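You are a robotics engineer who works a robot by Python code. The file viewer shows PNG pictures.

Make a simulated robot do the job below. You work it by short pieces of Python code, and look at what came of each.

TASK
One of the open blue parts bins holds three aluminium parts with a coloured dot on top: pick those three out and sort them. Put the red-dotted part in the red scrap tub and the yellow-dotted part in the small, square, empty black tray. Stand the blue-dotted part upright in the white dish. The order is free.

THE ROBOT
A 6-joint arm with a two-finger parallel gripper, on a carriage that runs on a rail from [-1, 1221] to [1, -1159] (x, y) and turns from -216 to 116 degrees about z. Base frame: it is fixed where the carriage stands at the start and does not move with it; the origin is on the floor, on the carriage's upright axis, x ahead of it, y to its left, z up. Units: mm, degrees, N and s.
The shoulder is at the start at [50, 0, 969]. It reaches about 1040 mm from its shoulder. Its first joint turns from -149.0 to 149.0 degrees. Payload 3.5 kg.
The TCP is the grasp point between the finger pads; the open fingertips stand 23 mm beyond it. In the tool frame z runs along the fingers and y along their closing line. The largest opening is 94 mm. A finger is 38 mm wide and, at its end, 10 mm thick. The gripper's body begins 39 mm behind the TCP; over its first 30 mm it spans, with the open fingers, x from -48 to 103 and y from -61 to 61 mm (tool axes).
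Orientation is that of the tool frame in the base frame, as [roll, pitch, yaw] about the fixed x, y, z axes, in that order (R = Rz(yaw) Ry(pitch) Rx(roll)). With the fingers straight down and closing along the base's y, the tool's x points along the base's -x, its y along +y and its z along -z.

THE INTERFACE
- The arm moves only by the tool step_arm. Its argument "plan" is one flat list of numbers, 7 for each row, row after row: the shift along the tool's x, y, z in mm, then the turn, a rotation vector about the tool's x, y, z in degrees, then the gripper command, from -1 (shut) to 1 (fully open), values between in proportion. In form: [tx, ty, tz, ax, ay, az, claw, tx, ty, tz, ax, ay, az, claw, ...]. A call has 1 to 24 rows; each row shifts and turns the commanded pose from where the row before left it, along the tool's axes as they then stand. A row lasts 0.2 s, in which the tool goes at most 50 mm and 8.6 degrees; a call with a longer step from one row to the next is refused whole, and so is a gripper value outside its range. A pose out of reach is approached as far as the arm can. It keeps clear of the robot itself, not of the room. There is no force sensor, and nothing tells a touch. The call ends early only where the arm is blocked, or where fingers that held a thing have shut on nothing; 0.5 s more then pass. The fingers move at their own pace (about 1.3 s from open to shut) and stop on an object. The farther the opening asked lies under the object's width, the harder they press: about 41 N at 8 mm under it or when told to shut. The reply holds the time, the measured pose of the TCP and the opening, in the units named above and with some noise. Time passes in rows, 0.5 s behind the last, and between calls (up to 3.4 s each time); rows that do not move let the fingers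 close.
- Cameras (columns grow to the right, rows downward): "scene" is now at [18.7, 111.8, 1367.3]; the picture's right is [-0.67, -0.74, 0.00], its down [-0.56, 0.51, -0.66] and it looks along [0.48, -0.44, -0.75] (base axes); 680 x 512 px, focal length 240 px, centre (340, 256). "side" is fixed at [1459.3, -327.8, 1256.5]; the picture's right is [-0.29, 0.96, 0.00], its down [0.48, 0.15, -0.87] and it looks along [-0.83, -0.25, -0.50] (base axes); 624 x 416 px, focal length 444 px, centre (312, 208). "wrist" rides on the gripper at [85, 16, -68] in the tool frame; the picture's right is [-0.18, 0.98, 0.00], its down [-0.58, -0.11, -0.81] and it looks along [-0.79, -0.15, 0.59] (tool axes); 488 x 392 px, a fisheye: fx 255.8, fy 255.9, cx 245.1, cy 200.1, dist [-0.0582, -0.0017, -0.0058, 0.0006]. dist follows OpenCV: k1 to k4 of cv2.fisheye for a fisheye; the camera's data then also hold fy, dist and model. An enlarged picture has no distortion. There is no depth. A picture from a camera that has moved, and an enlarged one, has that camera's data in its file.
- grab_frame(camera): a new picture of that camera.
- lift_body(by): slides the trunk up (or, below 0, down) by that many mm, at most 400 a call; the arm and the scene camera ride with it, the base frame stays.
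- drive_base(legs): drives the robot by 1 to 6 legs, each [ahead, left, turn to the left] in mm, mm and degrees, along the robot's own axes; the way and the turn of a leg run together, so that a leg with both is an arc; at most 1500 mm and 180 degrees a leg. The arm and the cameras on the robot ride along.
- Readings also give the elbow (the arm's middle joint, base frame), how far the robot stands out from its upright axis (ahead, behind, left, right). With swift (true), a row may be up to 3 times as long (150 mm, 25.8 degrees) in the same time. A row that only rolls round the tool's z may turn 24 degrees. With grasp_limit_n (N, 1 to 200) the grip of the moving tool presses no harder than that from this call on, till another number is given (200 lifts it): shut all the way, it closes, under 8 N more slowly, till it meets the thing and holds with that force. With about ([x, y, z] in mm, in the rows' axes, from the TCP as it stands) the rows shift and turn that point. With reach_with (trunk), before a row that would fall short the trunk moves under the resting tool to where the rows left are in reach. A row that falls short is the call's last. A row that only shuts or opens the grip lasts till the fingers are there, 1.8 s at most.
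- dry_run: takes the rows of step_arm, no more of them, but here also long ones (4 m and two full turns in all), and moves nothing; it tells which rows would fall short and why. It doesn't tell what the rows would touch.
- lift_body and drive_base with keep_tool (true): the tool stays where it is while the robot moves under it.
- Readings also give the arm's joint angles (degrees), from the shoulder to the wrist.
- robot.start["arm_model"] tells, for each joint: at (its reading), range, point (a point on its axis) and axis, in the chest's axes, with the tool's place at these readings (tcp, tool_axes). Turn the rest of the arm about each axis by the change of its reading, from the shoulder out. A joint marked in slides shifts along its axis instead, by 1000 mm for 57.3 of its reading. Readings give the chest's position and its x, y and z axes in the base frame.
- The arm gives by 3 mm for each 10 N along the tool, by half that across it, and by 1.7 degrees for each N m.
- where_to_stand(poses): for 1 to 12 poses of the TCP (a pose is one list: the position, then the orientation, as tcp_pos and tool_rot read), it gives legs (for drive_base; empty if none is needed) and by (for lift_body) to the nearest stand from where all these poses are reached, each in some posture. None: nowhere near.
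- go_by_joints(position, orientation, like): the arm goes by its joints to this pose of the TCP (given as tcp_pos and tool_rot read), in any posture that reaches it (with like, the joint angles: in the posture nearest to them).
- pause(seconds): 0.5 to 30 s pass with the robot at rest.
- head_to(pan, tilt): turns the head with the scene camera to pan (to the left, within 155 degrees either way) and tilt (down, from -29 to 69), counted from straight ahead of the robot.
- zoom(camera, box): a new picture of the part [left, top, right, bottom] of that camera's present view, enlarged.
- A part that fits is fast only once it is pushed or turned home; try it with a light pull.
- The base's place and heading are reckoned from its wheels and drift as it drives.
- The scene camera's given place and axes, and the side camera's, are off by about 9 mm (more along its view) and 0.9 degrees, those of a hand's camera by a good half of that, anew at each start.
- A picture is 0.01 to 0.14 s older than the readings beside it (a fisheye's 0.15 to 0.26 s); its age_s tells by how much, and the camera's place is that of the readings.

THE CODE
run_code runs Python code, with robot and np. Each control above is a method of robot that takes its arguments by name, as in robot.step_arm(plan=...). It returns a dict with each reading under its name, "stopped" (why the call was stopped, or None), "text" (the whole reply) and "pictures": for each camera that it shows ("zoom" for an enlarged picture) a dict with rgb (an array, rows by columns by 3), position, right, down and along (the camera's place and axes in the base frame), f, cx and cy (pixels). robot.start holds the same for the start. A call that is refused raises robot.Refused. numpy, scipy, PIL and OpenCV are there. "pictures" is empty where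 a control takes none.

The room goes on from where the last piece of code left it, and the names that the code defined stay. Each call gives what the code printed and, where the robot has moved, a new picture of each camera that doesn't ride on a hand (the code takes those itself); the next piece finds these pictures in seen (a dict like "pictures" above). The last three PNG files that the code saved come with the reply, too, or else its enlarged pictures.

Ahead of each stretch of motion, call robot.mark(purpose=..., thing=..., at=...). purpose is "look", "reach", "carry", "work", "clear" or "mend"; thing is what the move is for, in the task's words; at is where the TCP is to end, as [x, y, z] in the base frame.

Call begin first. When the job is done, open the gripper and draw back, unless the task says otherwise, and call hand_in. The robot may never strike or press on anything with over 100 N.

Request:
begin()

```text
The code runs in /workdir/runs/start0.
t: 0.0
tcp_pos: [597.6, -187.7, 797.5]
tool_rot: [-179.9, 0.0, -180.0]
gripper_width: 94.2
joint angles: [18.9, 0.0, 5.1, 5.2, 0.0, -90.0, -18.9]
elbow: [503.6, -155.4, 967.6]
trunk travel left (down, up): [-494.0, 476.0]
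robot x, y, heading: [-2.2, -0.0, -0.1]
stands out: [646.0, 219.0, 1431.0, 1369.0]
chest position: [0.6, -0.8, 969.2]
chest axes: [[1.0, 0.0, 0.0], [0.0, 1.0, 0.0], [0.0, 0.0, 1.0]]
head pan, tilt: [-42.4, 49.0]
at 0 s; pictures: scene, side
```

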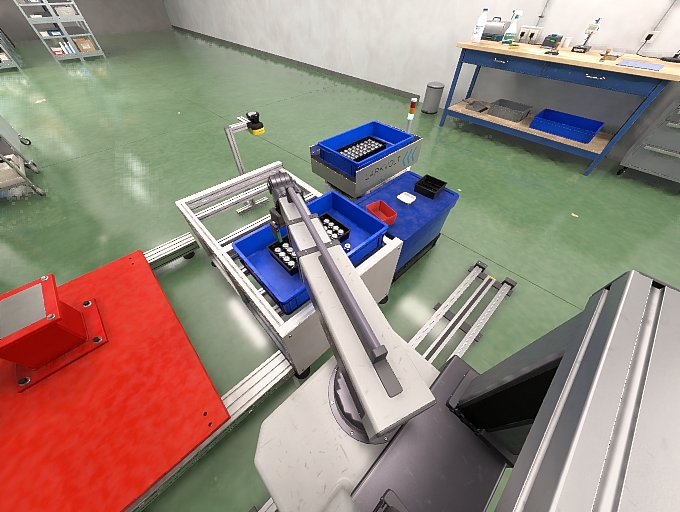

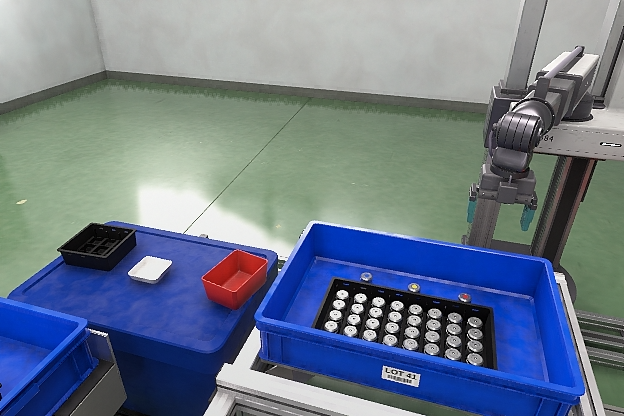

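```python
from PIL import Image
import json
print({k:v for k,v in robot.start.items() if k not in('pictures','text')})
for c,p in robot.start['pictures'].items():
    print(c,{k:v for k,v in p.items() if k!='rgb'})
def sv(p,n): Image.fromarray(p['rgb']).save(n)
def info(p): return {k:v for k,v in p.items() if k!='rgb'}
z1=robot.zoom(camera='side',box=[340,240,500,340])['pictures']['zoom']; sv(z1,'z1.png'); print(info(z1), z1['rgb'].shape)
z2=robot.zoom(camera='side',box=[40,190,290,330])['pictures']['zoom']; sv(z2,'z2.png'); print(info(z2))
z3=robot.zoom(camera='scene',box=[310,160,460,270])['pictures']['zoom']; sv(z3,'z3.png'); print(info(z3))
```

```text
{'stopped': None, 't': 0.0, 'tcp_pos': [597.6, -187.7, 797.5], 'tool_rot': [-179.9, 0.0, -180.0], 'gripper_width': 94.2, 'joint angles': [18.9, 0.0, 5.1, 5.2, 0.0, -90.0, -18.9], 'elbow': [503.6, -155.4, 967.6], 'trunk travel left (down, up)': [-494.0, 476.0], 'robot x, y, heading': [-2.2, -0.0, -0.1], 'stands out': [646.0, 219.0, 1431.0, 1369.0], 'chest position': [0.6, -0.8, 969.2], 'chest axes': [[1.0, 0.0, 0.0], [0.0, 1.0, 0.0], [0.0, 0.0, 1.0]], 'head pan, tilt': [-42.4, 49.0], 'arm_model': {'at': [18.85, 0.0, 5.07, 5.18, 0.0, -90.0, -18.85], 'range': [[-147.0, 147.0], [0.0, 0.0], [0.0, 14.0], [0.0, 14.0], [-164.0, 164.0], [-115.0, 115.0], [-172.0, 172.0]], 'point': [[50.0, 0.0, -110.0], [50.0, 0.0, 0.0], [398.7, -119.1, 0.0], [503.2, -154.7, 0.0], [503.2, -154.7, 0.0], [597.8, -187.1, 0.0], [597.8, -187.1, -65.0]], 'axis': [[0.0, 0.0, -1.0], [0.0, 0.0, 0.0], [0.9464, -0.3231, 0.0], [0.9464, -0.3231, 0.0], [0.9464, -0.3231, 0.0], [-0.3231, -0.9464, 0.0001], [0.0, -0.0001, -1.0]], 'slides': [False, False, True, True, False, False, False], 'tcp': [597.8, -187.1, -172.0], 'tool_axes': [[-1.0, 0.0, 0.0], [0.0, 1.0, -0.0001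], [0.0, -0.0001, -1.0]]}}
scene {'position': array([  18.7,  111.8, 1367.3]), 'right': array([-0.6747, -0.7381,  0.    ]), 'down': array([-0.5568,  0.5089, -0.6565]), 'along': array([ 0.4846, -0.4429, -0.7543]), 'f': 240.0, 'cx': 340.0, 'cy': 256.0, 'age_s': 0.053}
wrist {'position': array([ 512.5, -170.2,  864.9]), 'right': array([ 0.185 ,  0.9827, -0.0018]), 'down': array([ 0.5822, -0.1081,  0.8058]), 'along': array([ 0.7917, -0.1501, -0.5922]), 'f': 255.8, 'cx': 245.1, 'cy': 200.1, 'fy': 255.9, 'dist': array([-0.0582, -0.0017, -0.0058,  0.0006]), 'model': 'fisheye', 'age_s': 0.23}
side {'position': array([1459.3, -327.8, 1256.5]), 'right': array([-0.2916,  0.9565,  0.    ]), 'down': array([ 0.4768,  0.1454, -0.8669]), 'along': array([-0.8292, -0.2528, -0.4984]), 'f': 443.8, 'cx': 312.0, 'cy': 208.0, 'age_s': 0.12}
{'position': array([1459.3, -327.8, 1256.5]), 'right': array([-0.2916,  0.9565,  0.    ]), 'down': array([ 0.4768,  0.1454, -0.8669]), 'along': array([-0.8292, -0.2528, -0.4984]), 'f': 1730.8, 'cx': -109.2, 'cy': -111.8, 'age_s': 0.12} (416, 624, 3)
{'position': array([1459.3, -327.8, 1256.5]), 'right': array([-0.2916,  0.9565,  0.    ]), 'down': array([ 0.4768,  0.1454, -0.8669]), 'along': array([-0.8292, -0.2528, -0.4984]), 'f': 1107.7, 'cx': 678.9, 'cy': 78.2, 'age_s': 0.12}
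{'position': array([  18.7,  111.8, 1367.3]), 'right': array([-0.6747, -0.7381,  0.    ]), 'down': array([-0.5568,  0.5089, -0.6565]), 'along': array([ 0.4846, -0.4429, -0.7543]), 'f': 1087.9, 'cx': 136.0, 'cy': 441.9, 'age_s': 0.053}
at 0 s; pictures: z1.png, z2.png, z3.png
```

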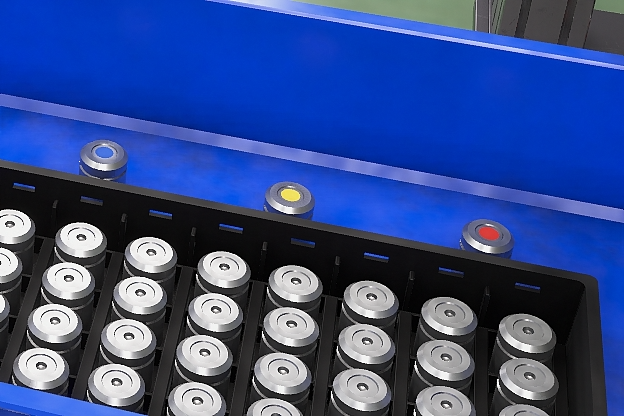

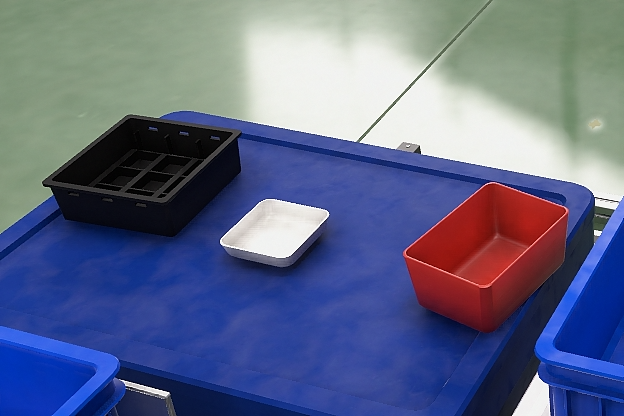

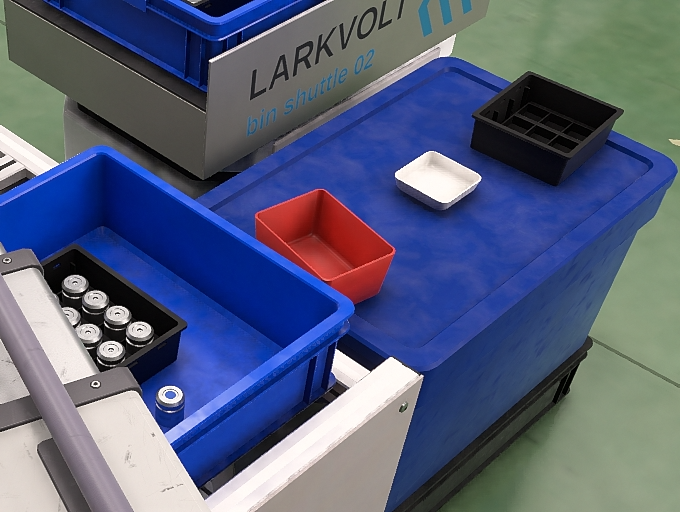

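```python
w=robot.grab_frame(camera='wrist')['pictures']['wrist']; print(info(w))
Image.fromarray(w['rgb']).resize((976,784),Image.LANCZOS).save('w.png')
zs_tray=robot.zoom(camera='scene',box=[390,165,454,213])['pictures']['zoom']; sv(zs_tray,'z1.png'); print(info(zs_tray))
zd_tray=robot.zoom(camera='side',box=[50,210,179,296])['pictures']['zoom']; sv(zd_tray,'z2.png'); print(info(zd_tray))
```

```text
{'position': array([ 512.5, -170.2,  864.9]), 'right': array([ 0.185 ,  0.9827, -0.0018]), 'down': array([ 0.5822, -0.1081,  0.8058]), 'along': array([ 0.7917, -0.1501, -0.5922]), 'f': 255.8, 'cx': 245.1, 'cy': 200.1, 'fy': 255.9, 'dist': array([-0.0582, -0.0017, -0.0058,  0.0006]), 'model': 'fisheye', 'age_s': 0.23}
{'position': array([  18.7,  111.8, 1367.3]), 'right': array([-0.6747, -0.7381,  0.    ]), 'down': array([-0.5568,  0.5089, -0.6565]), 'along': array([ 0.4846, -0.4429, -0.7543]), 'f': 2549.8, 'cx': -531.2, 'cy': 967.9, 'age_s': 0.053}
{'position': array([1459.3, -327.8, 1256.5]), 'right': array([-0.2916,  0.9565,  0.    ]), 'down': array([ 0.4768,  0.1454, -0.8669]), 'along': array([-0.8292, -0.2528, -0.4984]), 'f': 2146.7, 'cx': 1267.3, 'cy': -9.7, 'age_s': 0.12}
at 0 s; pictures: w.png, z1.png, z2.png
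```

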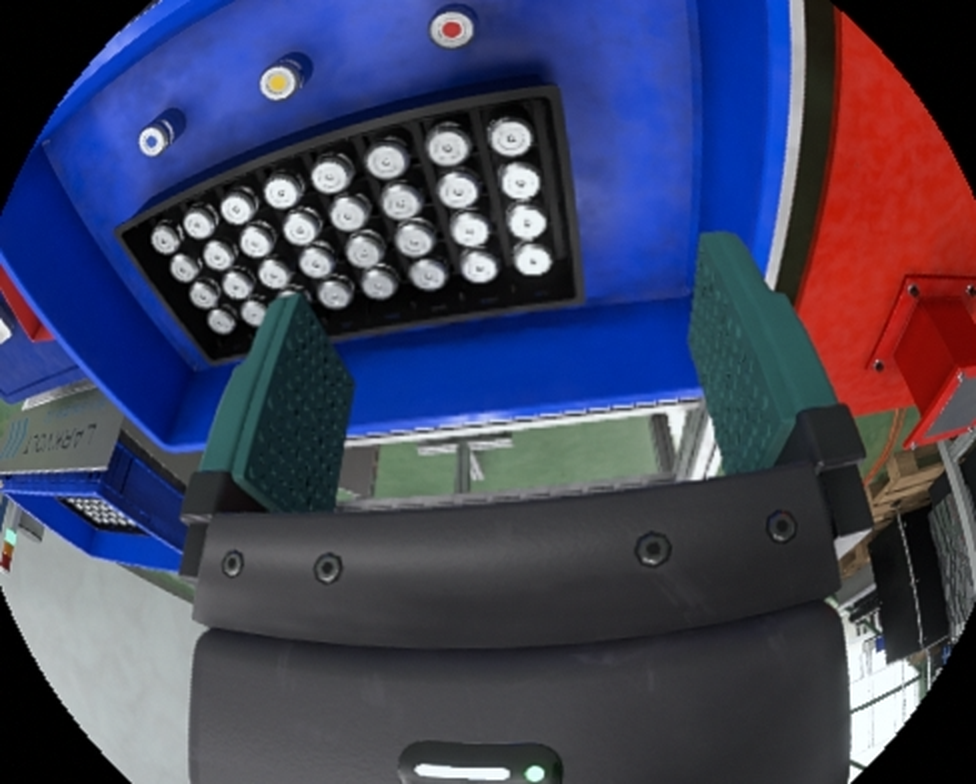

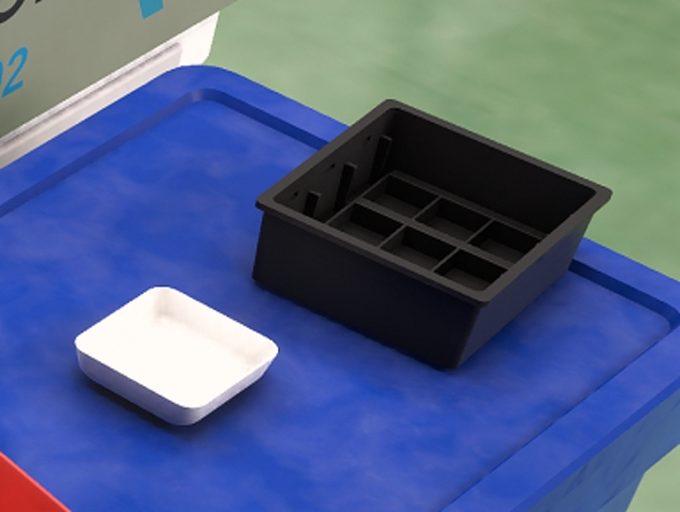

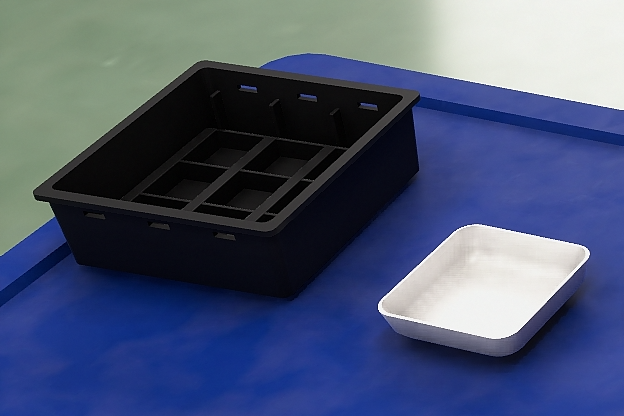

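```python
import cv2
from scipy.spatial.transform import Rotation as Rot
def ray(p,u,v):
    if p.get('model')=='fisheye':
        K=np.array([[p['f'],0,p['cx']],[0,p['fy'],p['cy']],[0,0,1]])
        x,y=cv2.fisheye.undistortPoints(np.array([[[u,v]]],float),K,np.array(p['dist'],float))[0,0]
    else:
        x=(u-p['cx'])/p['f']; y=(v-p['cy'])/p['f']
    d=p['right']*x+p['down']*y+p['along']
    return np.array(p['position'],float), d/np.linalg.norm(d)
def tri(*rs):
    A=np.zeros((3,3));b=np.zeros(3)
    for o,d in rs:
        M=np.eye(3)-np.outer(d,d);A+=M;b+=M@o
    X=np.linalg.solve(A,b)
    return X.round(1),[round(float(np.linalg.norm(np.cross(X-o,d))),1) for o,d in rs]
def onz(r,z):
    o,d=r; return (o+d*(z-o[2])/d[2]).round(1)
def proj(p,X):
    X=np.atleast_2d(np.array(X,float))-p['position']
    c=np.stack([X@p['right'],X@p['down'],X@p['along']],1)
    if p.get('model')=='fisheye':
        r=np.hypot(c[:,0],c[:,1]);th=np.arctan2(r,c[:,2]);k=p['dist']
        td=th*(1+k[0]*th**2+k[1]*th**4+k[2]*th**6+k[3]*th**8)
        return np.stack([p['cx']+p['f']*td*c[:,0]/r,p['cy']+p['fy']*td*c[:,1]/r],1)
    return np.stack([p['cx']+p['f']*c[:,0]/c[:,2],p['cy']+p['f']*c[:,1]/c[:,2]],1)
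print('blue',tri(ray(z1,104,152),ray(z3,170,394),ray(w,151.5/2,141/2)))
print('blue sd-w',tri(ray(z1,104,152),ray(w,151.5/2,141/2)))
print('blue sd-sc',tri(ray(z1,104,152),ray(z3,170,394)))
print('yellow',tri(ray(z1,289.5,194),ray(w,278/2,82/2)))
print('red',tri(ray(z1,488,233),ray(w,451.5/2,29/2)))
# tray corners: scene zoom / side zoom
T=[((388,99),(34,193)),((612,190),(199,60)),((485,303),(421,93)),((256,203),(272,232))]
for a,b in T: print('tray',tri(ray(zs_tray,*a),ray(zd_tray,*b)))
D=[((161,287),(378,305)),((279,349),(468,224)),((190,412),(590,251)),((75,342),(506,343))]
for a,b in D: print('dish',tri(ray(zs_tray,*a),ray(zd_tray,*b)))
U=[((322,189),(404,253)),((395,251),(491,182)),((255,215),(485,288))]
for a,b in U: print('tub',tri(ray(z3,*a),ray(z2,*b)))
zw1=robot.zoom(camera='wrist',box=[50,0,170,96])['pictures']['zoom']; sv(zw1,'z1.png'); print(info(zw1))
zw2=robot.zoom(camera='wrist',box=[180,0,280,80])['pictures']['zoom']; sv(zw2,'z2.png'); print(info(zw2))
zs_b=robot.zoom(camera='scene',box=[320,220,384,268])['pictures']['zoom']; sv(zs_b,'z3.png'); print(info(zs_b))
```

```text
blue (array([ 568.4, -447.9,  544.2]), [7.4, 6.9, 4.3])
blue sd-w (array([ 564.2, -452.4,  540.8]), [4.1, 4.1])
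blue sd-sc (array([ 571.6, -448.7,  546.2]), [6.6, 6.6])
yellow (array([ 567.8, -331.2,  538.5]), [4.6, 4.6])
red (array([ 567.1, -209.8,  538.3]), [4.5, 4.5])
tray (array([  701.4, -1292.7,   534.3]), [9.9, 9.9])
tray (array([  552.7, -1305.3,   533.7]), [9.8, 9.8])
tray (array([  539.9, -1151.7,   530.8]), [8.9, 8.9])
tray (array([  689.1, -1141. ,   530.9]), [9.7, 9.7])
dish (array([  697.3, -1071.6,   500.8]), [10.4, 10.4])
dish (array([  614. , -1072.6,   499.1]), [9.3, 9.3])
dish (array([ 613.8, -990.5,  496.6]), [10.0, 10.0])
dish (array([ 698.4, -991.3,  496.8]), [7.7, 7.7])
tub (array([ 703.7, -840.5,  545.2]), [8.7, 8.7])
tub (array([ 564.2, -811.7,  544.2]), [8.0, 8.0])
tub (array([ 725.5, -741.1,  542.9]), [8.5, 8.5])
{'position': array([ 512.5, -170.2,  864.9]), 'right': array([ 0.185 ,  0.9827, -0.0018]), 'down': array([ 0.5822, -0.1081,  0.8058]), 'along': array([ 0.7917, -0.1501, -0.5922]), 'f': 268.5, 'cx': 575.6, 'cy': 575.6, 'age_s': 0.23}
{'position': array([ 512.5, -170.2,  864.9]), 'right': array([ 0.185 ,  0.9827, -0.0018]), 'down': array([ 0.5822, -0.1081,  0.8058]), 'along': array([ 0.7917, -0.1501, -0.5922]), 'f': 821.4, 'cx': 315.0, 'cy': 911.6, 'age_s': 0.23}
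{'position': array([  18.7,  111.8, 1367.3]), 'right': array([-0.6747, -0.7381,  0.    ]), 'down': array([-0.5568,  0.5089, -0.6565]), 'along': array([ 0.4846, -0.4429, -0.7543]), 'f': 2549.8, 'cx': 212.5, 'cy': 383.5, 'age_s': 0.053}
at 0 s; pictures: z1.png, z2.png, z3.png
```

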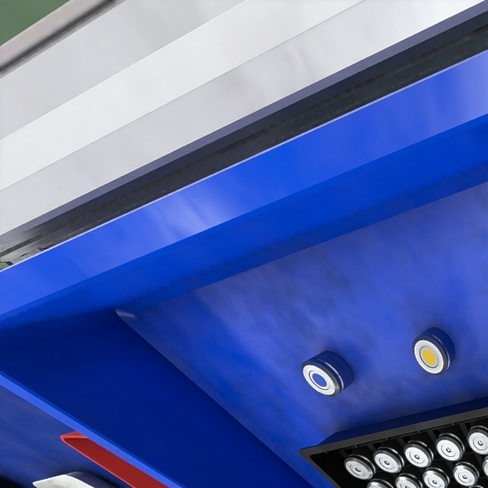

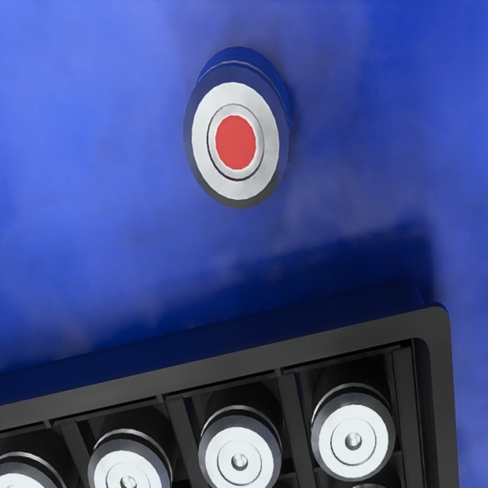

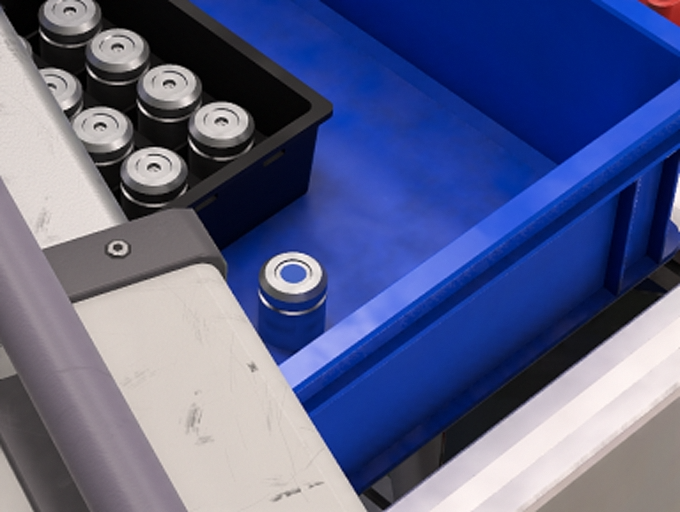

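```python
zd_g=robot.zoom(camera='side',box=[440,150,568,235])['pictures']['zoom']; sv(zd_g,'z1.png'); print(info(zd_g))
zd_binL=robot.zoom(camera='side',box=[240,210,450,350])['pictures']['zoom']; sv(zd_binL,'z2.png'); print(info(zd_binL))
zd_binR=robot.zoom(camera='side',box=[400,250,624,410])['pictures']['zoom']; sv(zd_binR,'z3.png'); print(info(zd_binR))
print(proj(zd_g,[[597.6,-187.7-47,797.5-23],[597.6,-187.7+47,797.5-23],[597.6,-187.7,797.5]]))
```

```text
{'position': array([1459.3, -327.8, 1256.5]), 'right': array([-0.2916,  0.9565,  0.    ]), 'down': array([ 0.4768,  0.1454, -0.8669]), 'along': array([-0.8292, -0.2528, -0.4984]), 'f': 2163.4, 'cx': -624.0, 'cy': 283.6, 'age_s': 0.12}
{'position': array([1459.3, -327.8, 1256.5]), 'right': array([-0.2916,  0.9565,  0.    ]), 'down': array([ 0.4768,  0.1454, -0.8669]), 'along': array([-0.8292, -0.2528, -0.4984]), 'f': 1318.7, 'cx': 213.9, 'cy': -5.9, 'age_s': 0.12}
{'position': array([1459.3, -327.8, 1256.5]), 'right': array([-0.2916,  0.9565,  0.    ]), 'down': array([ 0.4768,  0.1454, -0.8669]), 'along': array([-0.8292, -0.2528, -0.4984]), 'f': 1153.8, 'cx': -187.2, 'cy': -109.2, 'age_s': 0.12}
[[166.63645164 331.28135154]
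 [401.691984   365.1140636 ]
 [294.09300779 301.27922542]]
at 0 s; pictures: z1.png, z2.png, z3.png
```

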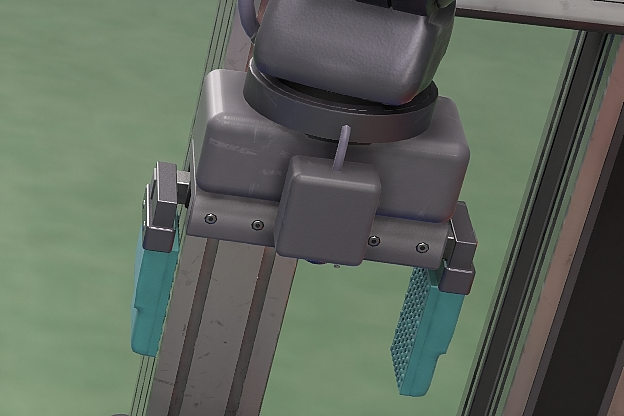

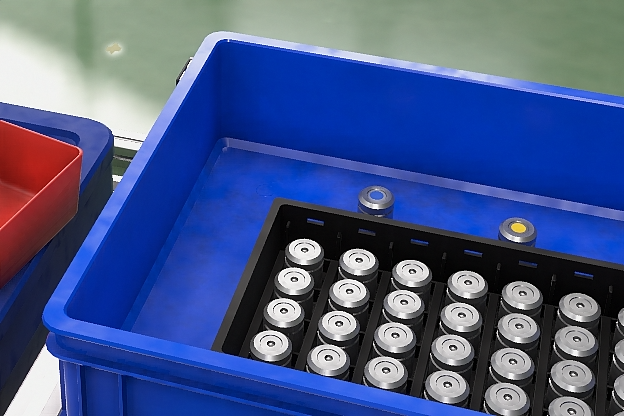

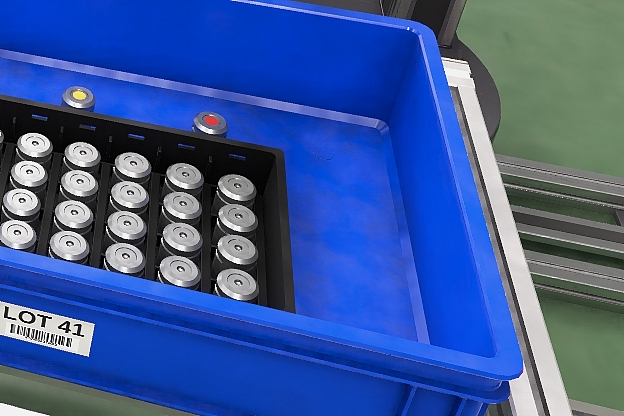

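```python
zs_binL=robot.zoom(camera='scene',box=[220,200,340,320])['pictures']['zoom']; sv(zs_binL,'z1.png'); print(info(zs_binL))
zs_tub=robot.zoom(camera='scene',box=[352,190,416,238])['pictures']['zoom']; sv(zs_tub,'z2.png'); print(info(zs_tub))
zd_tub=robot.zoom(camera='side',box=[180,238,300,318])['pictures']['zoom']; sv(zd_tub,'z3.png'); print(info(zd_tub))
```

```text
{'position': array([  18.7,  111.8, 1367.3]), 'right': array([-0.6747, -0.7381,  0.    ]), 'down': array([-0.5568,  0.5089, -0.6565]), 'along': array([ 0.4846, -0.4429, -0.7543]), 'f': 1023.9, 'cx': 596.0, 'cy': 238.9, 'age_s': 0.053}
{'position': array([  18.7,  111.8, 1367.3]), 'right': array([-0.6747, -0.7381,  0.    ]), 'down': array([-0.5568,  0.5089, -0.6565]), 'along': array([ 0.4846, -0.4429, -0.7543]), 'f': 2549.8, 'cx': -127.5, 'cy': 702.2, 'age_s': 0.053}
{'position': array([1459.3, -327.8, 1256.5]), 'right': array([-0.2916,  0.9565,  0.    ]), 'down': array([ 0.4768,  0.1454, -0.8669]), 'along': array([-0.8292, -0.2528, -0.4984]), 'f': 2307.7, 'cx': 686.4, 'cy': -156.0, 'age_s': 0.12}
at 0 s; pictures: z1.png, z2.png, z3.png
```

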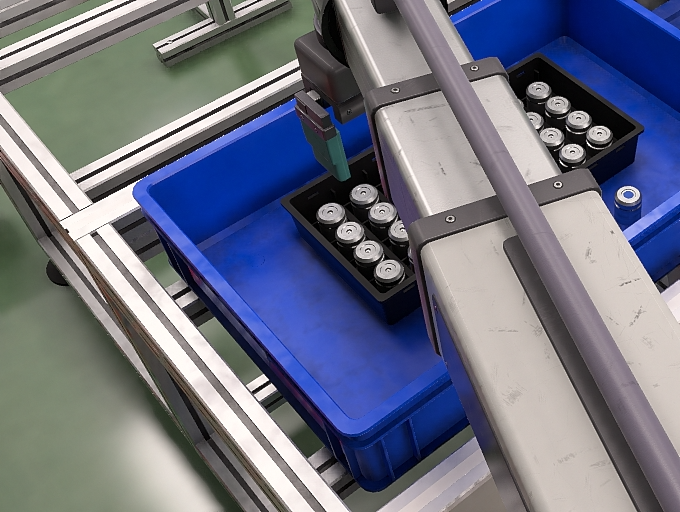

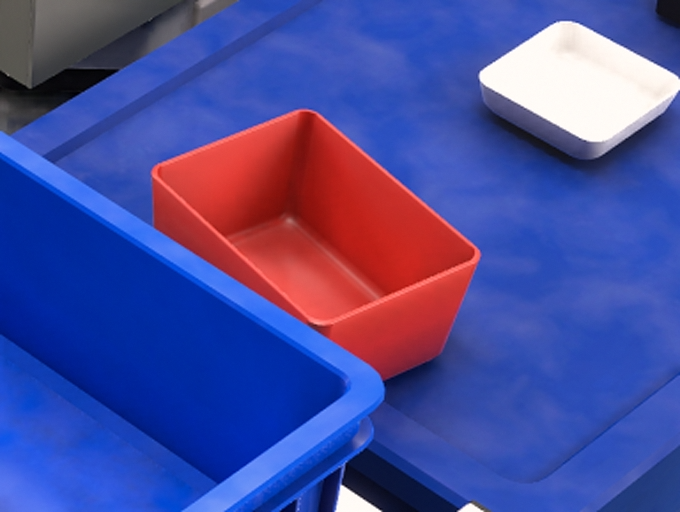

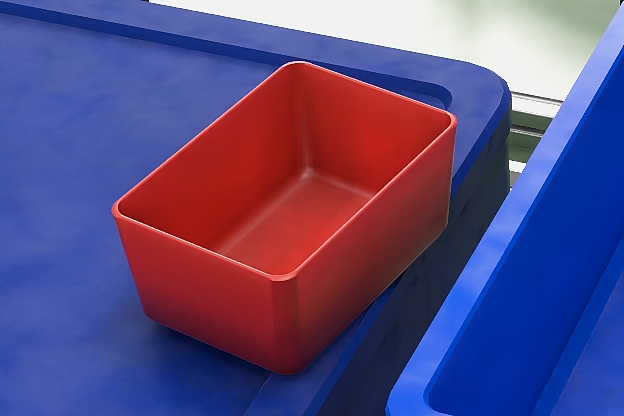

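```python
for dx in (-19,0,19):
    print(dx,proj(zd_g,[[597.6+dx,-187.7-57,774.5],[597.6+dx,-187.7-47,774.5],[597.6+dx,-187.7+47,774.5],[597.6+dx,-187.7+57,774.5]]).round(0).tolist())
    print(dx,(proj(w,[[597.6+dx,-187.7-57,774.5],[597.6+dx,-187.7-47,774.5],[597.6+dx,-187.7+47,774.5],[597.6+dx,-187.7+57,774.5]])*2).round(0).tolist())
    print(dx,(proj(zs_binL,[[597.6+dx,-187.7+47,774.5],[597.6+dx,-187.7+57,774.5]])).round(0).tolist())
zs_g=robot.zoom(camera='scene',box=[255,208,303,244])['pictures']['zoom']; sv(zs_g,'z1.png'); print(info(zs_g))
zw_L=robot.zoom(camera='wrist',box=[85,135,205,265])['pictures']['zoom']; sv(zw_L,'z2.png'); print(info(zw_L))
zw_R=robot.zoom(camera='wrist',box=[320,105,440,245])['pictures']['zoom']; sv(zw_R,'z3.png'); print(info(zw_R))
```

```text
-19 [[142.0, 306.0], [166.0, 310.0], [397.0, 342.0], [422.0, 346.0]]
-19 [[252.0, 297.0], [284.0, 289.0], [678.0, 230.0], [719.0, 228.0]]
-19 [[360.0, 176.0], [350.0, 182.0]]
0 [[142.0, 328.0], [167.0, 331.0], [402.0, 365.0], [427.0, 369.0]]
0 [[284.0, 345.0], [314.0, 340.0], [674.0, 292.0], [711.0, 289.0]]
0 [[347.0, 164.0], [337.0, 170.0]]
19 [[142.0, 350.0], [167.0, 354.0], [406.0, 389.0], [433.0, 392.0]]
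19 [[312.0, 386.0], [341.0, 382.0], [668.0, 343.0], [702.0, 340.0]]
19 [[334.0, 152.0], [324.0, 157.0]]
{'position': array([  18.7,  111.8, 1367.3]), 'right': array([-0.6747, -0.7381,  0.    ]), 'down': array([-0.5568,  0.5089, -0.6565]), 'along': array([ 0.4846, -0.4429, -0.7543]), 'f': 3399.8, 'cx': 1204.2, 'cy': 681.0, 'age_s': 0.053}
{'position': array([ 512.5, -170.2,  864.9]), 'right': array([ 0.185 ,  0.9827, -0.0018]), 'down': array([ 0.5822, -0.1081,  0.8058]), 'along': array([ 0.7917, -0.1501, -0.5922]), 'f': 777.0, 'cx': 606.0, 'cy': 244.2, 'age_s': 0.23}
{'position': array([ 512.5, -170.2,  864.9]), 'right': array([ 0.185 ,  0.9827, -0.0018]), 'down': array([ 0.5822, -0.1081,  0.8058]), 'along': array([ 0.7917, -0.1501, -0.5922]), 'f': 601.5, 'cx': -183.1, 'cy': 335.6, 'age_s': 0.23}
at 0 s; pictures: z1.png, z2.png, z3.png
```

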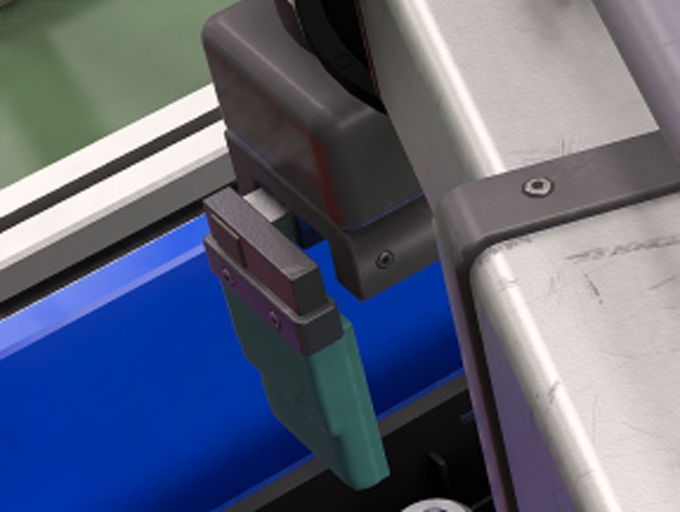

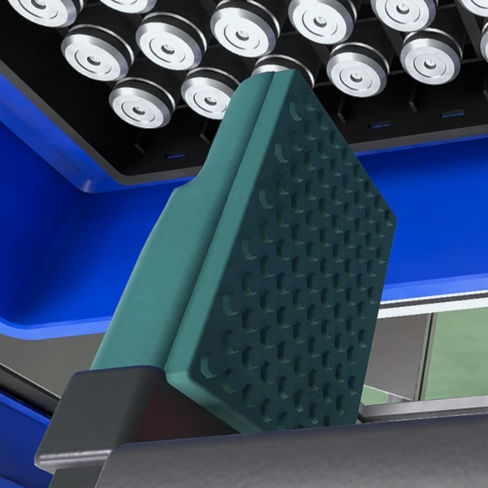

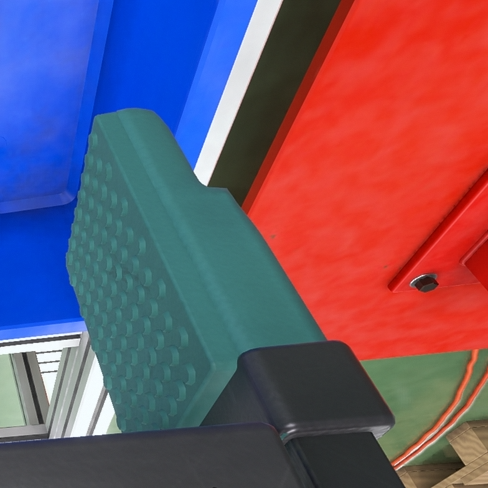

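```python
from scipy.optimize import least_squares
tcp0=np.array([597.7,-187.5,797.3])
obs=[] # (camname, pic, pointname, u, v)
def add(c,p,d,s=1.0,sc=1.0):
    for k,(u,v) in d.items(): obs.append((c,p,k,u/sc,v/sc,s))
def G(i,j): return ('g',i,j)
def rows(L,i0): return {G(i0+i,j):uv for j,r in enumerate(L) for i,uv in enumerate(r) if uv}
add('side',zd_binL,rows([[(304,250),(358,260),(412,271),(467,282),(522,293),(579,304)],[(295,279),(349,290),(404,302),(461,314),(518,326),(576,339)],[(283,311),(338,323),(395,336),(453,349),(513,361),(573,374)],[(271,344),(328,357),(385,370),(446,385),(507,398)]],0))
add('side',zd_binR,rows([[(35,144),(82,153),(132,163),(184,173),(236,185)],[(29,173),(79,182),(130,193),(182,203),(236,215)],[(22,201),(74,212),(127,223),(181,235),(236,247)],[(17,232),(70,244),(124,256),(179,268),(236,281)]],3))
add('scene',zs_b,{G(0,0):(222,122),G(0,1):(169,84),G(0,2):(118,47),G(0,3):(69,11),G(1,0):(153,167),G(1,1):(101,125),G(1,2):(50,87),'blue':(293,273)},1.5)
add('scene',zs_binL,{G(7,0):(389,270),G(7,1):(368,251),G(7,2):(349,231),G(7,3):(330,212),G(6,3):(363,193),G(6,2):(382,212)})
add('wrist',w,rows([[(164,240),(198,224),(236,209),(281,192),(330,175),(386,161),(447,147),(511,138)],[(182,268),(217,256),(256,241),(301,228),(348,214),(401,201),(457,190),(520,183)],[(202,294),(235,285),(273,273),(316,261),(363,249),(415,239),(469,229),(526,222)],[(220,321),None,None,(335,293),(379,283),(428,274),(479,266),(532,260)]],0),0.8,2.0)
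add('wrist',zw1,{'blue':(319,379),'yellow':(429,357)},0.8)
add('wrist',zw2,{'red':(236,142),G(7,0):(353,440),G(6,0):(239,461),G(5,0):(128,484)},1.5)
add('wrist',zw_L,{G(0,3):(137,110),G(0,2):(93,59),G(1,2):(168,48),G(2,2):(243,35),G(3,3):(356,77),G(4,3):(430,65)},1.5)
add('side',z1,{'blue':(104,152),'yellow':(289.5,194),'red':(488,233)})
for n,(a,b) in enumerate(T): add('scene',zs_tray,{'tray%d'%n:a},4); add('side',zd_tray,{'tray%d'%n:b},4)
D=[((160,287),(379,307)),((279,349),(467,224)),((190,412),(589,249)),((75,342),(507,342))]
for n,(a,b) in enumerate(D): add('scene',zs_tray,{'dish%d'%n:a},4); add('side',zd_tray,{'dish%d'%n:b},4)
U=[((306,109),(112,210)),((480,254),(293,62)),((323,326),(456,116)),((152,170),(284,280))]
for n,(a,b) in enumerate(U): add('scene',zs_tub,{'tub%d'%n:a},4); add('side',zd_tub,{'tub%d'%n:b},4)
def Kp(dx,dy): return ('k',)+tuple(tcp0+[dx,dy,-23])
add('wrist',zw_L,{Kp(-19,-47):(299,70),Kp(19,-47):(396,220)},5)
add('wrist',zw_R,{Kp(-19,47):(95,114),Kp(19,47):(66,265)},5)
add('side',zd_g,{Kp(19,-47):(155,356),Kp(19,47):(400,394)},2.5)
add('scene',zs_g,{Kp(-19,47):(390,474)},4)
free=sorted({o[2] for o in obs if isinstance(o[2],str)})
cams=['side','scene','wrist']
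def corr(p,c6):
    q=dict(p); Rm=np.stack([p['right'],p['down'],p['along']],1)
    R2=Rm@Rot.from_rotvec(np.radians(c6[3:])).as_matrix()
    q['position']=p['position']+Rm@c6[:3]; q['right'],q['down'],q['along']=R2.T
    return q
def unpack(x):
    C={c:x[6*i:6*i+6] for i,c in enumerate(cams)}; g=x[18:24]
    P={n:x[24+3*i:27+3*i] for i,n in enumerate(free)}
    return C,g,P
def pt(k,g,P):
    if isinstance(k,str): return P[k]
    if k[0]=='k': return np.array(k[1:])
    a=np.radians(g[3]); ex=np.array([np.cos(a),np.sin(a),0]); ey=np.array([-np.sin(a),np.cos(a),0])
    return g[:3]+ey*g[4]*k[1]+ex*g[5]*k[2]
def res(x):
    C,g,P=unpack(x); r=[]
    for c,p,k,u,v,s in obs: r+=list((proj(corr(p,C[c]),pt(k,g,P))[0]-[u,v])/s)
    for c in cams:
        f=0.55 if c=='wrist' else 1
        r+=list(C[c]/(f*np.array([5,5,8,.52,.52,.52])))
    for grp in (['red','yellow','blue'],['tray%d'%i for i in range(4)],['dish%d'%i for i in range(4)],['tub%d'%i for i in range(4)]):
        zz=np.array([P[n][2] for n in grp]); r+=list((zz-zz.mean())/0.5)
    return np.array(r)
def solve():
    x0=np.zeros(24+3*len(free)); x0[18:24]=[660,-480,545,0,40,40]
    for i,n in enumerate(free): x0[24+3*i:27+3*i]=tri(*[ray(o[1],o[3],o[4]) for o in obs if o[2]==n])[0]
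    S=least_squares(res,x0,loss='soft_l1'); C,g,P=unpack(S.x)
    cov=np.linalg.inv(S.jac.T@S.jac); sd=np.sqrt(np.diag(cov))
    print('rms',np.sqrt(np.mean(S.fun**2)))
    for c in cams: print(c,C[c].round(2))
    print('grid',g.round(2))
    for i,n in enumerate(free): print(n,P[n].round(1),sd[24+3*i:27+3*i].round(1))
    for i,o in enumerate(obs):
        if np.abs(S.fun[2*i:2*i+2]).max()>2 or o[2][0]=='k': print(o[0],np.round(o[2][1:],0) if not isinstance(o[2],str) else o[2],S.fun[2*i:2*i+2].round(1))
    return C,g,P
C,g,P=solve()
```

```text
rms 0.6224173489601617
side [ 5.55 -0.69  6.6  -0.19  0.06 -0.51]
scene [ 1.09 -1.54 -3.97 -0.17  0.45  0.19]
wrist [-4.99 -1.18  0.76 -0.19 -0.11  0.23]
grid [ 6.5267e+02 -4.8797e+02  5.4761e+02  2.5000e-01  4.2770e+01  3.6350e+01]
blue [ 562.6 -448.1  543.6] [1.5 2.2 1.9]
dish0 [  686.2 -1076.2   490.2] [4.3 6.9 3. ]
dish1 [  602.6 -1077.3   490.2] [4.1 6.9 3. ]
dish2 [ 602.7 -993.3  490.1] [4.  6.4 3. ]
dish3 [ 687.  -993.5  490.1] [4.1 6.3 3. ]
red [ 566.9 -208.8  543.2] [1.1 0.9 2. ]
tray0 [  689.2 -1301.5   522.3] [4.9 8.6 2.9]
tray1 [  539.8 -1313.6   522.3] [4.9 8.8 2.9]
tray2 [  527.8 -1156.7   522.2] [4.4 7.6 2.9]
tray3 [  677.6 -1146.    522.2] [4.4 7.4 2.9]
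tub0 [ 694.6 -842.4  538.4] [3.5 5.  2.3]
tub1 [ 554.4 -813.8  538.3] [3.3 4.9 2.3]
tub2 [ 572.5 -713.1  538.3] [3.  4.2 2.3]
tub3 [ 714.9 -741.6  538.3] [3.2 4.3 2.3]
yellow [ 567.7 -328.5  543.3] [1.3 1.4 1.9]
side [3 1] [-0.8 -2.1]
wrist [ 579. -234.  774.] [-0.3 -1. ]
wrist [ 617. -234.  774.] [ 0.8 -0. ]
wrist [ 579. -140.  774.] [0.1 0.1]
wrist [ 617. -140.  774.] [-0.3  0.3]
side [ 617. -234.  774.] [0.7 0.1]
side [ 617. -140.  774.] [-1.2 -0.2]
scene [ 579. -140.  774.] [-0.  -0.5]
at 0 s; pictures: none, as the robot has not moved
```

```python
def R_(c,p,u,v): return ray(corr(p,C[c]),u,v)
sd=lambda p,u,v:R_('side',p,u,v); sc=lambda p,u,v:R_('scene',p,u,v); wr=lambda p,u,v:R_('wrist',p,u,v)
print('bin rim inner corner near,-y',tri(sd(zd_binL,219,40),sc(zs_tub,349,382)))
print('bin rim inner corner far,-y',tri(sd(zd_binL,66,314),sc(z3,103,153)))
print('bin rim inner corner near,+y',tri(sd(zd_binR,418,33),sc(zs_binL,354,420)))
print('bin rim inner corner far,+y',tri(sd(zd_binR,494,355),sc(zs_binL,148,189)))
print('floor corner near,-y',tri(sd(zd_binL,222,139),wr(zw1,116,310)))
print('floor corner near,-y lower',tri(sd(zd_binL,228,147),wr(zw1,133,317)))
print('insert corner near,-y',tri(sd(zd_binL,275,198),sc(zs_b,332,105),wr(zw1,299,449)))
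print('insert corner near,+y',tri(sd(zd_binR,283,150),sc(zs_binL,381,301),wr(zw2,446,308)))
print('tray bottom corner 2',tri(sd(zd_tray,419,172),sc(zs_tray,452,368)))
print('tray bottom corner 3',tri(sd(zd_tray,293,298),sc(zs_tray,253,280)))
print('tub inner floor corner',onz(sd(zd_tub,307,173),475),onz(sc(zs_tub,290,218),475))
# part size
zs_p=robot.zoom(camera='scene',box=[332,236,364,260])['pictures']['zoom']; sv(zs_p,'z1.png'); print(info(zs_p))
zd_t2=robot.zoom(camera='side',box=[54,218,140,275])['pictures']['zoom']
zs_t2=robot.zoom(camera='scene',box=[411,171,451,201])['pictures']['zoom']
def gam(p,n,gm=0.5): Image.fromarray((255*(p['rgb']/255.)**gm).astype(np.uint8)).save(n)
gam(zd_t2,'z2.png');gam(zs_t2,'z3.png')
a=onz(sd(z1,264,199),540);b=onz(sd(z1,314,201),540);print('dia',np.linalg.norm(a-b))
a=onz(sc(zs_b,259,281),540);b=onz(sc(zs_b,327,281),540);print('dia',np.linalg.norm(a-b))
a=onz(wr(zw2,184,136),540);b=onz(wr(zw2,289,136),540);print('dia',np.linalg.norm(a-b))
```

```text
bin rim inner corner near,-y (array([ 485.3, -611.8,  621. ]), [0.9, 0.9])
bin rim inner corner far,-y (array([ 848.2, -609.8,  621.2]), [0.4, 0.4])
bin rim inner corner near,+y (array([481.9, -43.9, 620.6]), [1.8, 1.8])
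bin rim inner corner far,+y (array([845.4, -44. , 621.8]), [0.4, 0.4])
floor corner near,-y (array([ 485.9, -608.4,  513.4]), [0.6, 0.6])
floor corner near,-y lower (array([ 492.7, -600.9,  511.6]), [1.5, 1.5])
insert corner near,-y (array([ 614.4, -523.3,  561.2]), [0.8, 1.4, 1.7])
insert corner near,+y (array([ 612.4, -153. ,  563.1]), [1.2, 1.0, 0.2])
tray bottom corner 2 (array([  536.9, -1164.7,   467.4]), [1.5, 1.5])
tray bottom corner 3 (array([  669.7, -1153. ,   468. ]), [0.5, 0.5])
tub inner floor corner [ 566.7 -804.9  475. ] [ 686.6 -831.3  475. ]
{'position': array([  18.7,  111.8, 1367.3]), 'right': array([-0.6747, -0.7381,  0.    ]), 'down': array([-0.5568,  0.5089, -0.6565]), 'along': array([ 0.4846, -0.4429, -0.7543]), 'f': 3839.8, 'cx': 212.0, 'cy': 384.0, 'age_s': 0.053}
dia 31.2630772637627
dia 30.290922732726393
dia 30.555523232306147
at 0 s; pictures: z1.png, z2.png, z3.png
```

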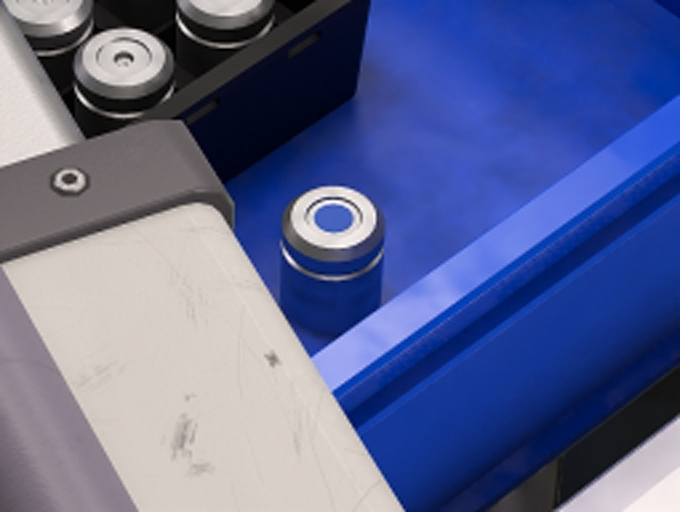

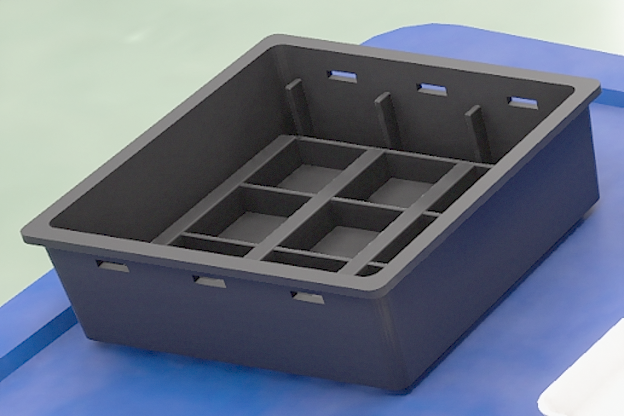

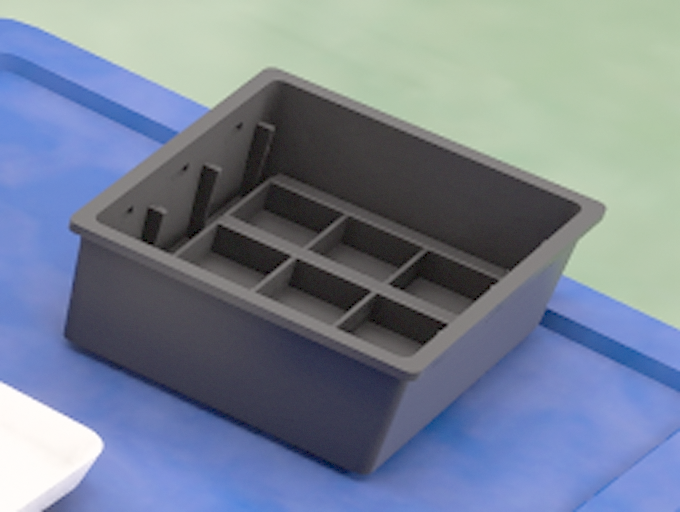

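```python
S0=robot.start['pictures']['scene']; D0=robot.start['pictures']['side']
print('platform',[onz(sc(S0,*uv),850) for uv in [(262,425),(330,360),(254,460)]])
print('rack corner far -y',tri(sd(D0,217,380),sc(S0,313,187)))
print('rack near corner',[onz(sc(z3,422,375),z) for z in (500,550,600)])
print('rack near +y', tri(sd(zd_binR,468,62),sc(S0,284,342)))
for h in (30,33,36,39):
    d=P['blue'][:2]-S0['position'][:2]; d/=np.linalg.norm(d)
    print(h,proj(corr(zs_p,C['scene']),[*(P['blue'][:2]-15*d),543.4-h]), proj(corr(zw2,C['wrist']),[P['red'][0]-15,P['red'][1]+2,543.4-h]))
print(robot.dry_run(plan=[30,-21,150,0,0,-90,0])['text'])
print(robot.dry_run(plan=[0,0,20,0,0,0,0]*10)['text'])
print(robot.where_to_stand(poses=[[567,-328,545,180,0,-90],[634,-778,507,180,0,-90],[609,-1229,507,180,0,-90]]))
```

```text
platform [array([148.4, 177.1, 850. ]), array([149.7,  14.5, 850. ]), array([115.6, 211.7, 850. ])]
rack corner far -y (array([1004.7, -615.6,  592. ]), [19.7, 19.7])
rack near corner [array([ 422.5, -706.1,  500. ]), array([ 399.3, -659.1,  550. ]), array([ 376. , -612.2,  600. ])]
rack near +y (array([386.5,  35.7, 534.1]), [1.9, 1.9])
30 [[329.36887228 323.95517678]] [[235.31836457  47.86342539]]
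33 [[329.10047538 330.6133716 ]] [[235.8907225   45.97535738]]
36 [[328.83313327 337.24539991]] [[236.45487842  44.1143458 ]]
39 [[328.56683974 343.85141566]] [[237.01100738  42.27981319]]
would fall short: row 1 (row 1: the arm can't take that pose from this posture; short by 154.0 mm and 90.0 degrees; the last pose is in reach with the trunk moved by -150.0 mm; with reach_with the robot looks for a place from which the rows are in reach)
would fall short: row 1, 2, 3, 4, 5, 6, 7, 8, 9, 10 (row 1: the arm can't take that pose from this posture; short by 20.0 mm and 0.0 degrees; the last pose is in reach with the trunk moved by -200.0 mm; with reach_with the robot looks for a place from which the rows are in reach)
{'stopped': None, 'text': 'legs: None\nby: None', 'legs': None, 'by': None, 'pictures': {}}
at 0 s; pictures: scene, side
```

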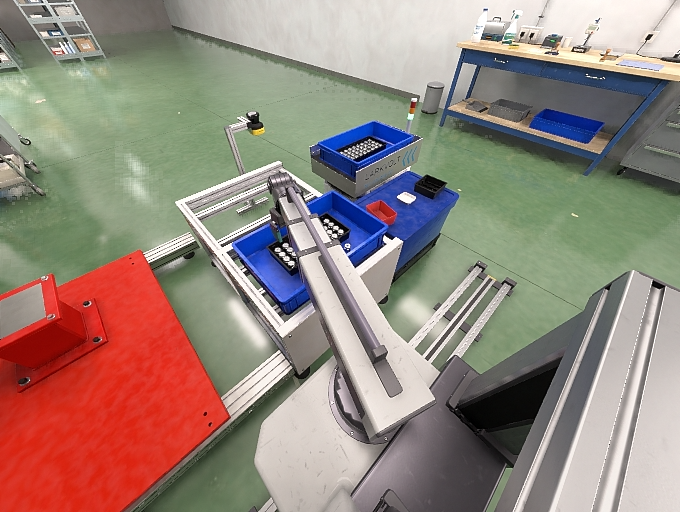

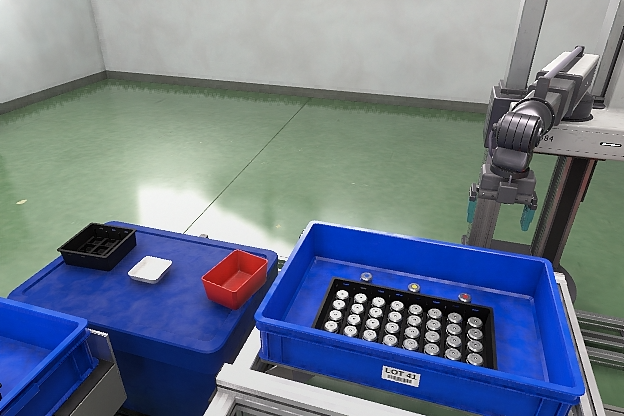

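```python
state=dict(robot.start)
def upd(r):
    global state
    state=r
    print({k:r[k] for k in ('stopped','t','tcp_pos','tool_rot','gripper_width','joint angles','robot x, y, heading','chest position') if k in r})
    return r
def claw(wd): return float(np.clip(wd/47.-1,-1,1))
def wrap(a): return (a+180)%360-180
def plan_xy(xy,yaw,cl,vmax=40.,nmin=2):
    p0=np.array(state['tcp_pos'][:2]); y0=state['tool_rot'][2]
    d=np.array(xy,float)-p0; dy=0 if yaw is None else wrap(yaw-y0)
    n=nmin
    while True:
        k=np.arange(n); wt=np.minimum(np.minimum(k+1,n-k)/3.,1); wt=wt/wt.sum()
        if wt.max()*np.linalg.norm(d)<=vmax and wt.max()*abs(dy)<=8.4: break
        n+=1
    plan=[]; y=y0
    for a in wt:
        Rm=Rot.from_euler('xyz',[180,0,y],degrees=True).as_matrix()
        t=Rm.T@np.array([*(d*a),0]); plan+=[float(t[0]),float(t[1]),0,0,0,float(-dy*a),cl]; y+=dy*a
    return plan
print(robot.where_to_stand(poses=[[567,-328,545,180,0,90],[634,-778,545,180,0,90],[609,-1229,545,180,0,90]])['text'])
pl=plan_xy(P['red'][:2],90,claw(48))
dr=robot.dry_run(plan=pl)['text']; print(len(pl)//7,dr)
if 'would fall short' not in dr:
    robot.mark(purpose='reach',thing='red-dotted part',at=[567,-209,545])
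    r=upd(robot.step_arm(plan=pl)); print(r['pictures'].keys())
    w1=robot.grab_frame(camera='wrist')['pictures']['wrist']; print(info(w1))
    Image.fromarray(w1['rgb']).resize((976,784),Image.LANCZOS).save('w.png')
    print(2*proj(corr(w1,C['wrist']),[P['red'],P['yellow'],P['blue']]))
```

```text
legs: None
by: None
13 every row is in reach
{'stopped': None, 't': 3.0, 'tcp_pos': [568.1, -208.2, 797.8], 'tool_rot': [179.9, -0.2, 90.2], 'gripper_width': 47.9, 'joint angles': [22.0, 0.0, 4.5, 4.6, 0.1, -90.1, 67.9], 'robot x, y, heading': [-2.2, -0.0, -0.1], 'chest position': [0.6, -0.8, 969.2]}
dict_keys([])
{'position': array([ 582.4, -122.5,  866. ]), 'right': array([ 9.831e-01, -1.829e-01, -8.000e-04]), 'down': array([-0.1079, -0.5833,  0.8051]), 'along': array([-0.1478, -0.7914, -0.5932]), 'f': 255.8, 'cx': 245.1, 'cy': 200.1, 'fy': 255.9, 'dist': array([-0.0582, -0.0017, -0.0058,  0.0006]), 'model': 'fisheye', 'age_s': 0.223}
[[499.06597893  65.38607661]
 [529.07631697 212.43250906]
 [541.73821773 323.95759221]]
at 3 s; pictures: scene, side, w.png
```

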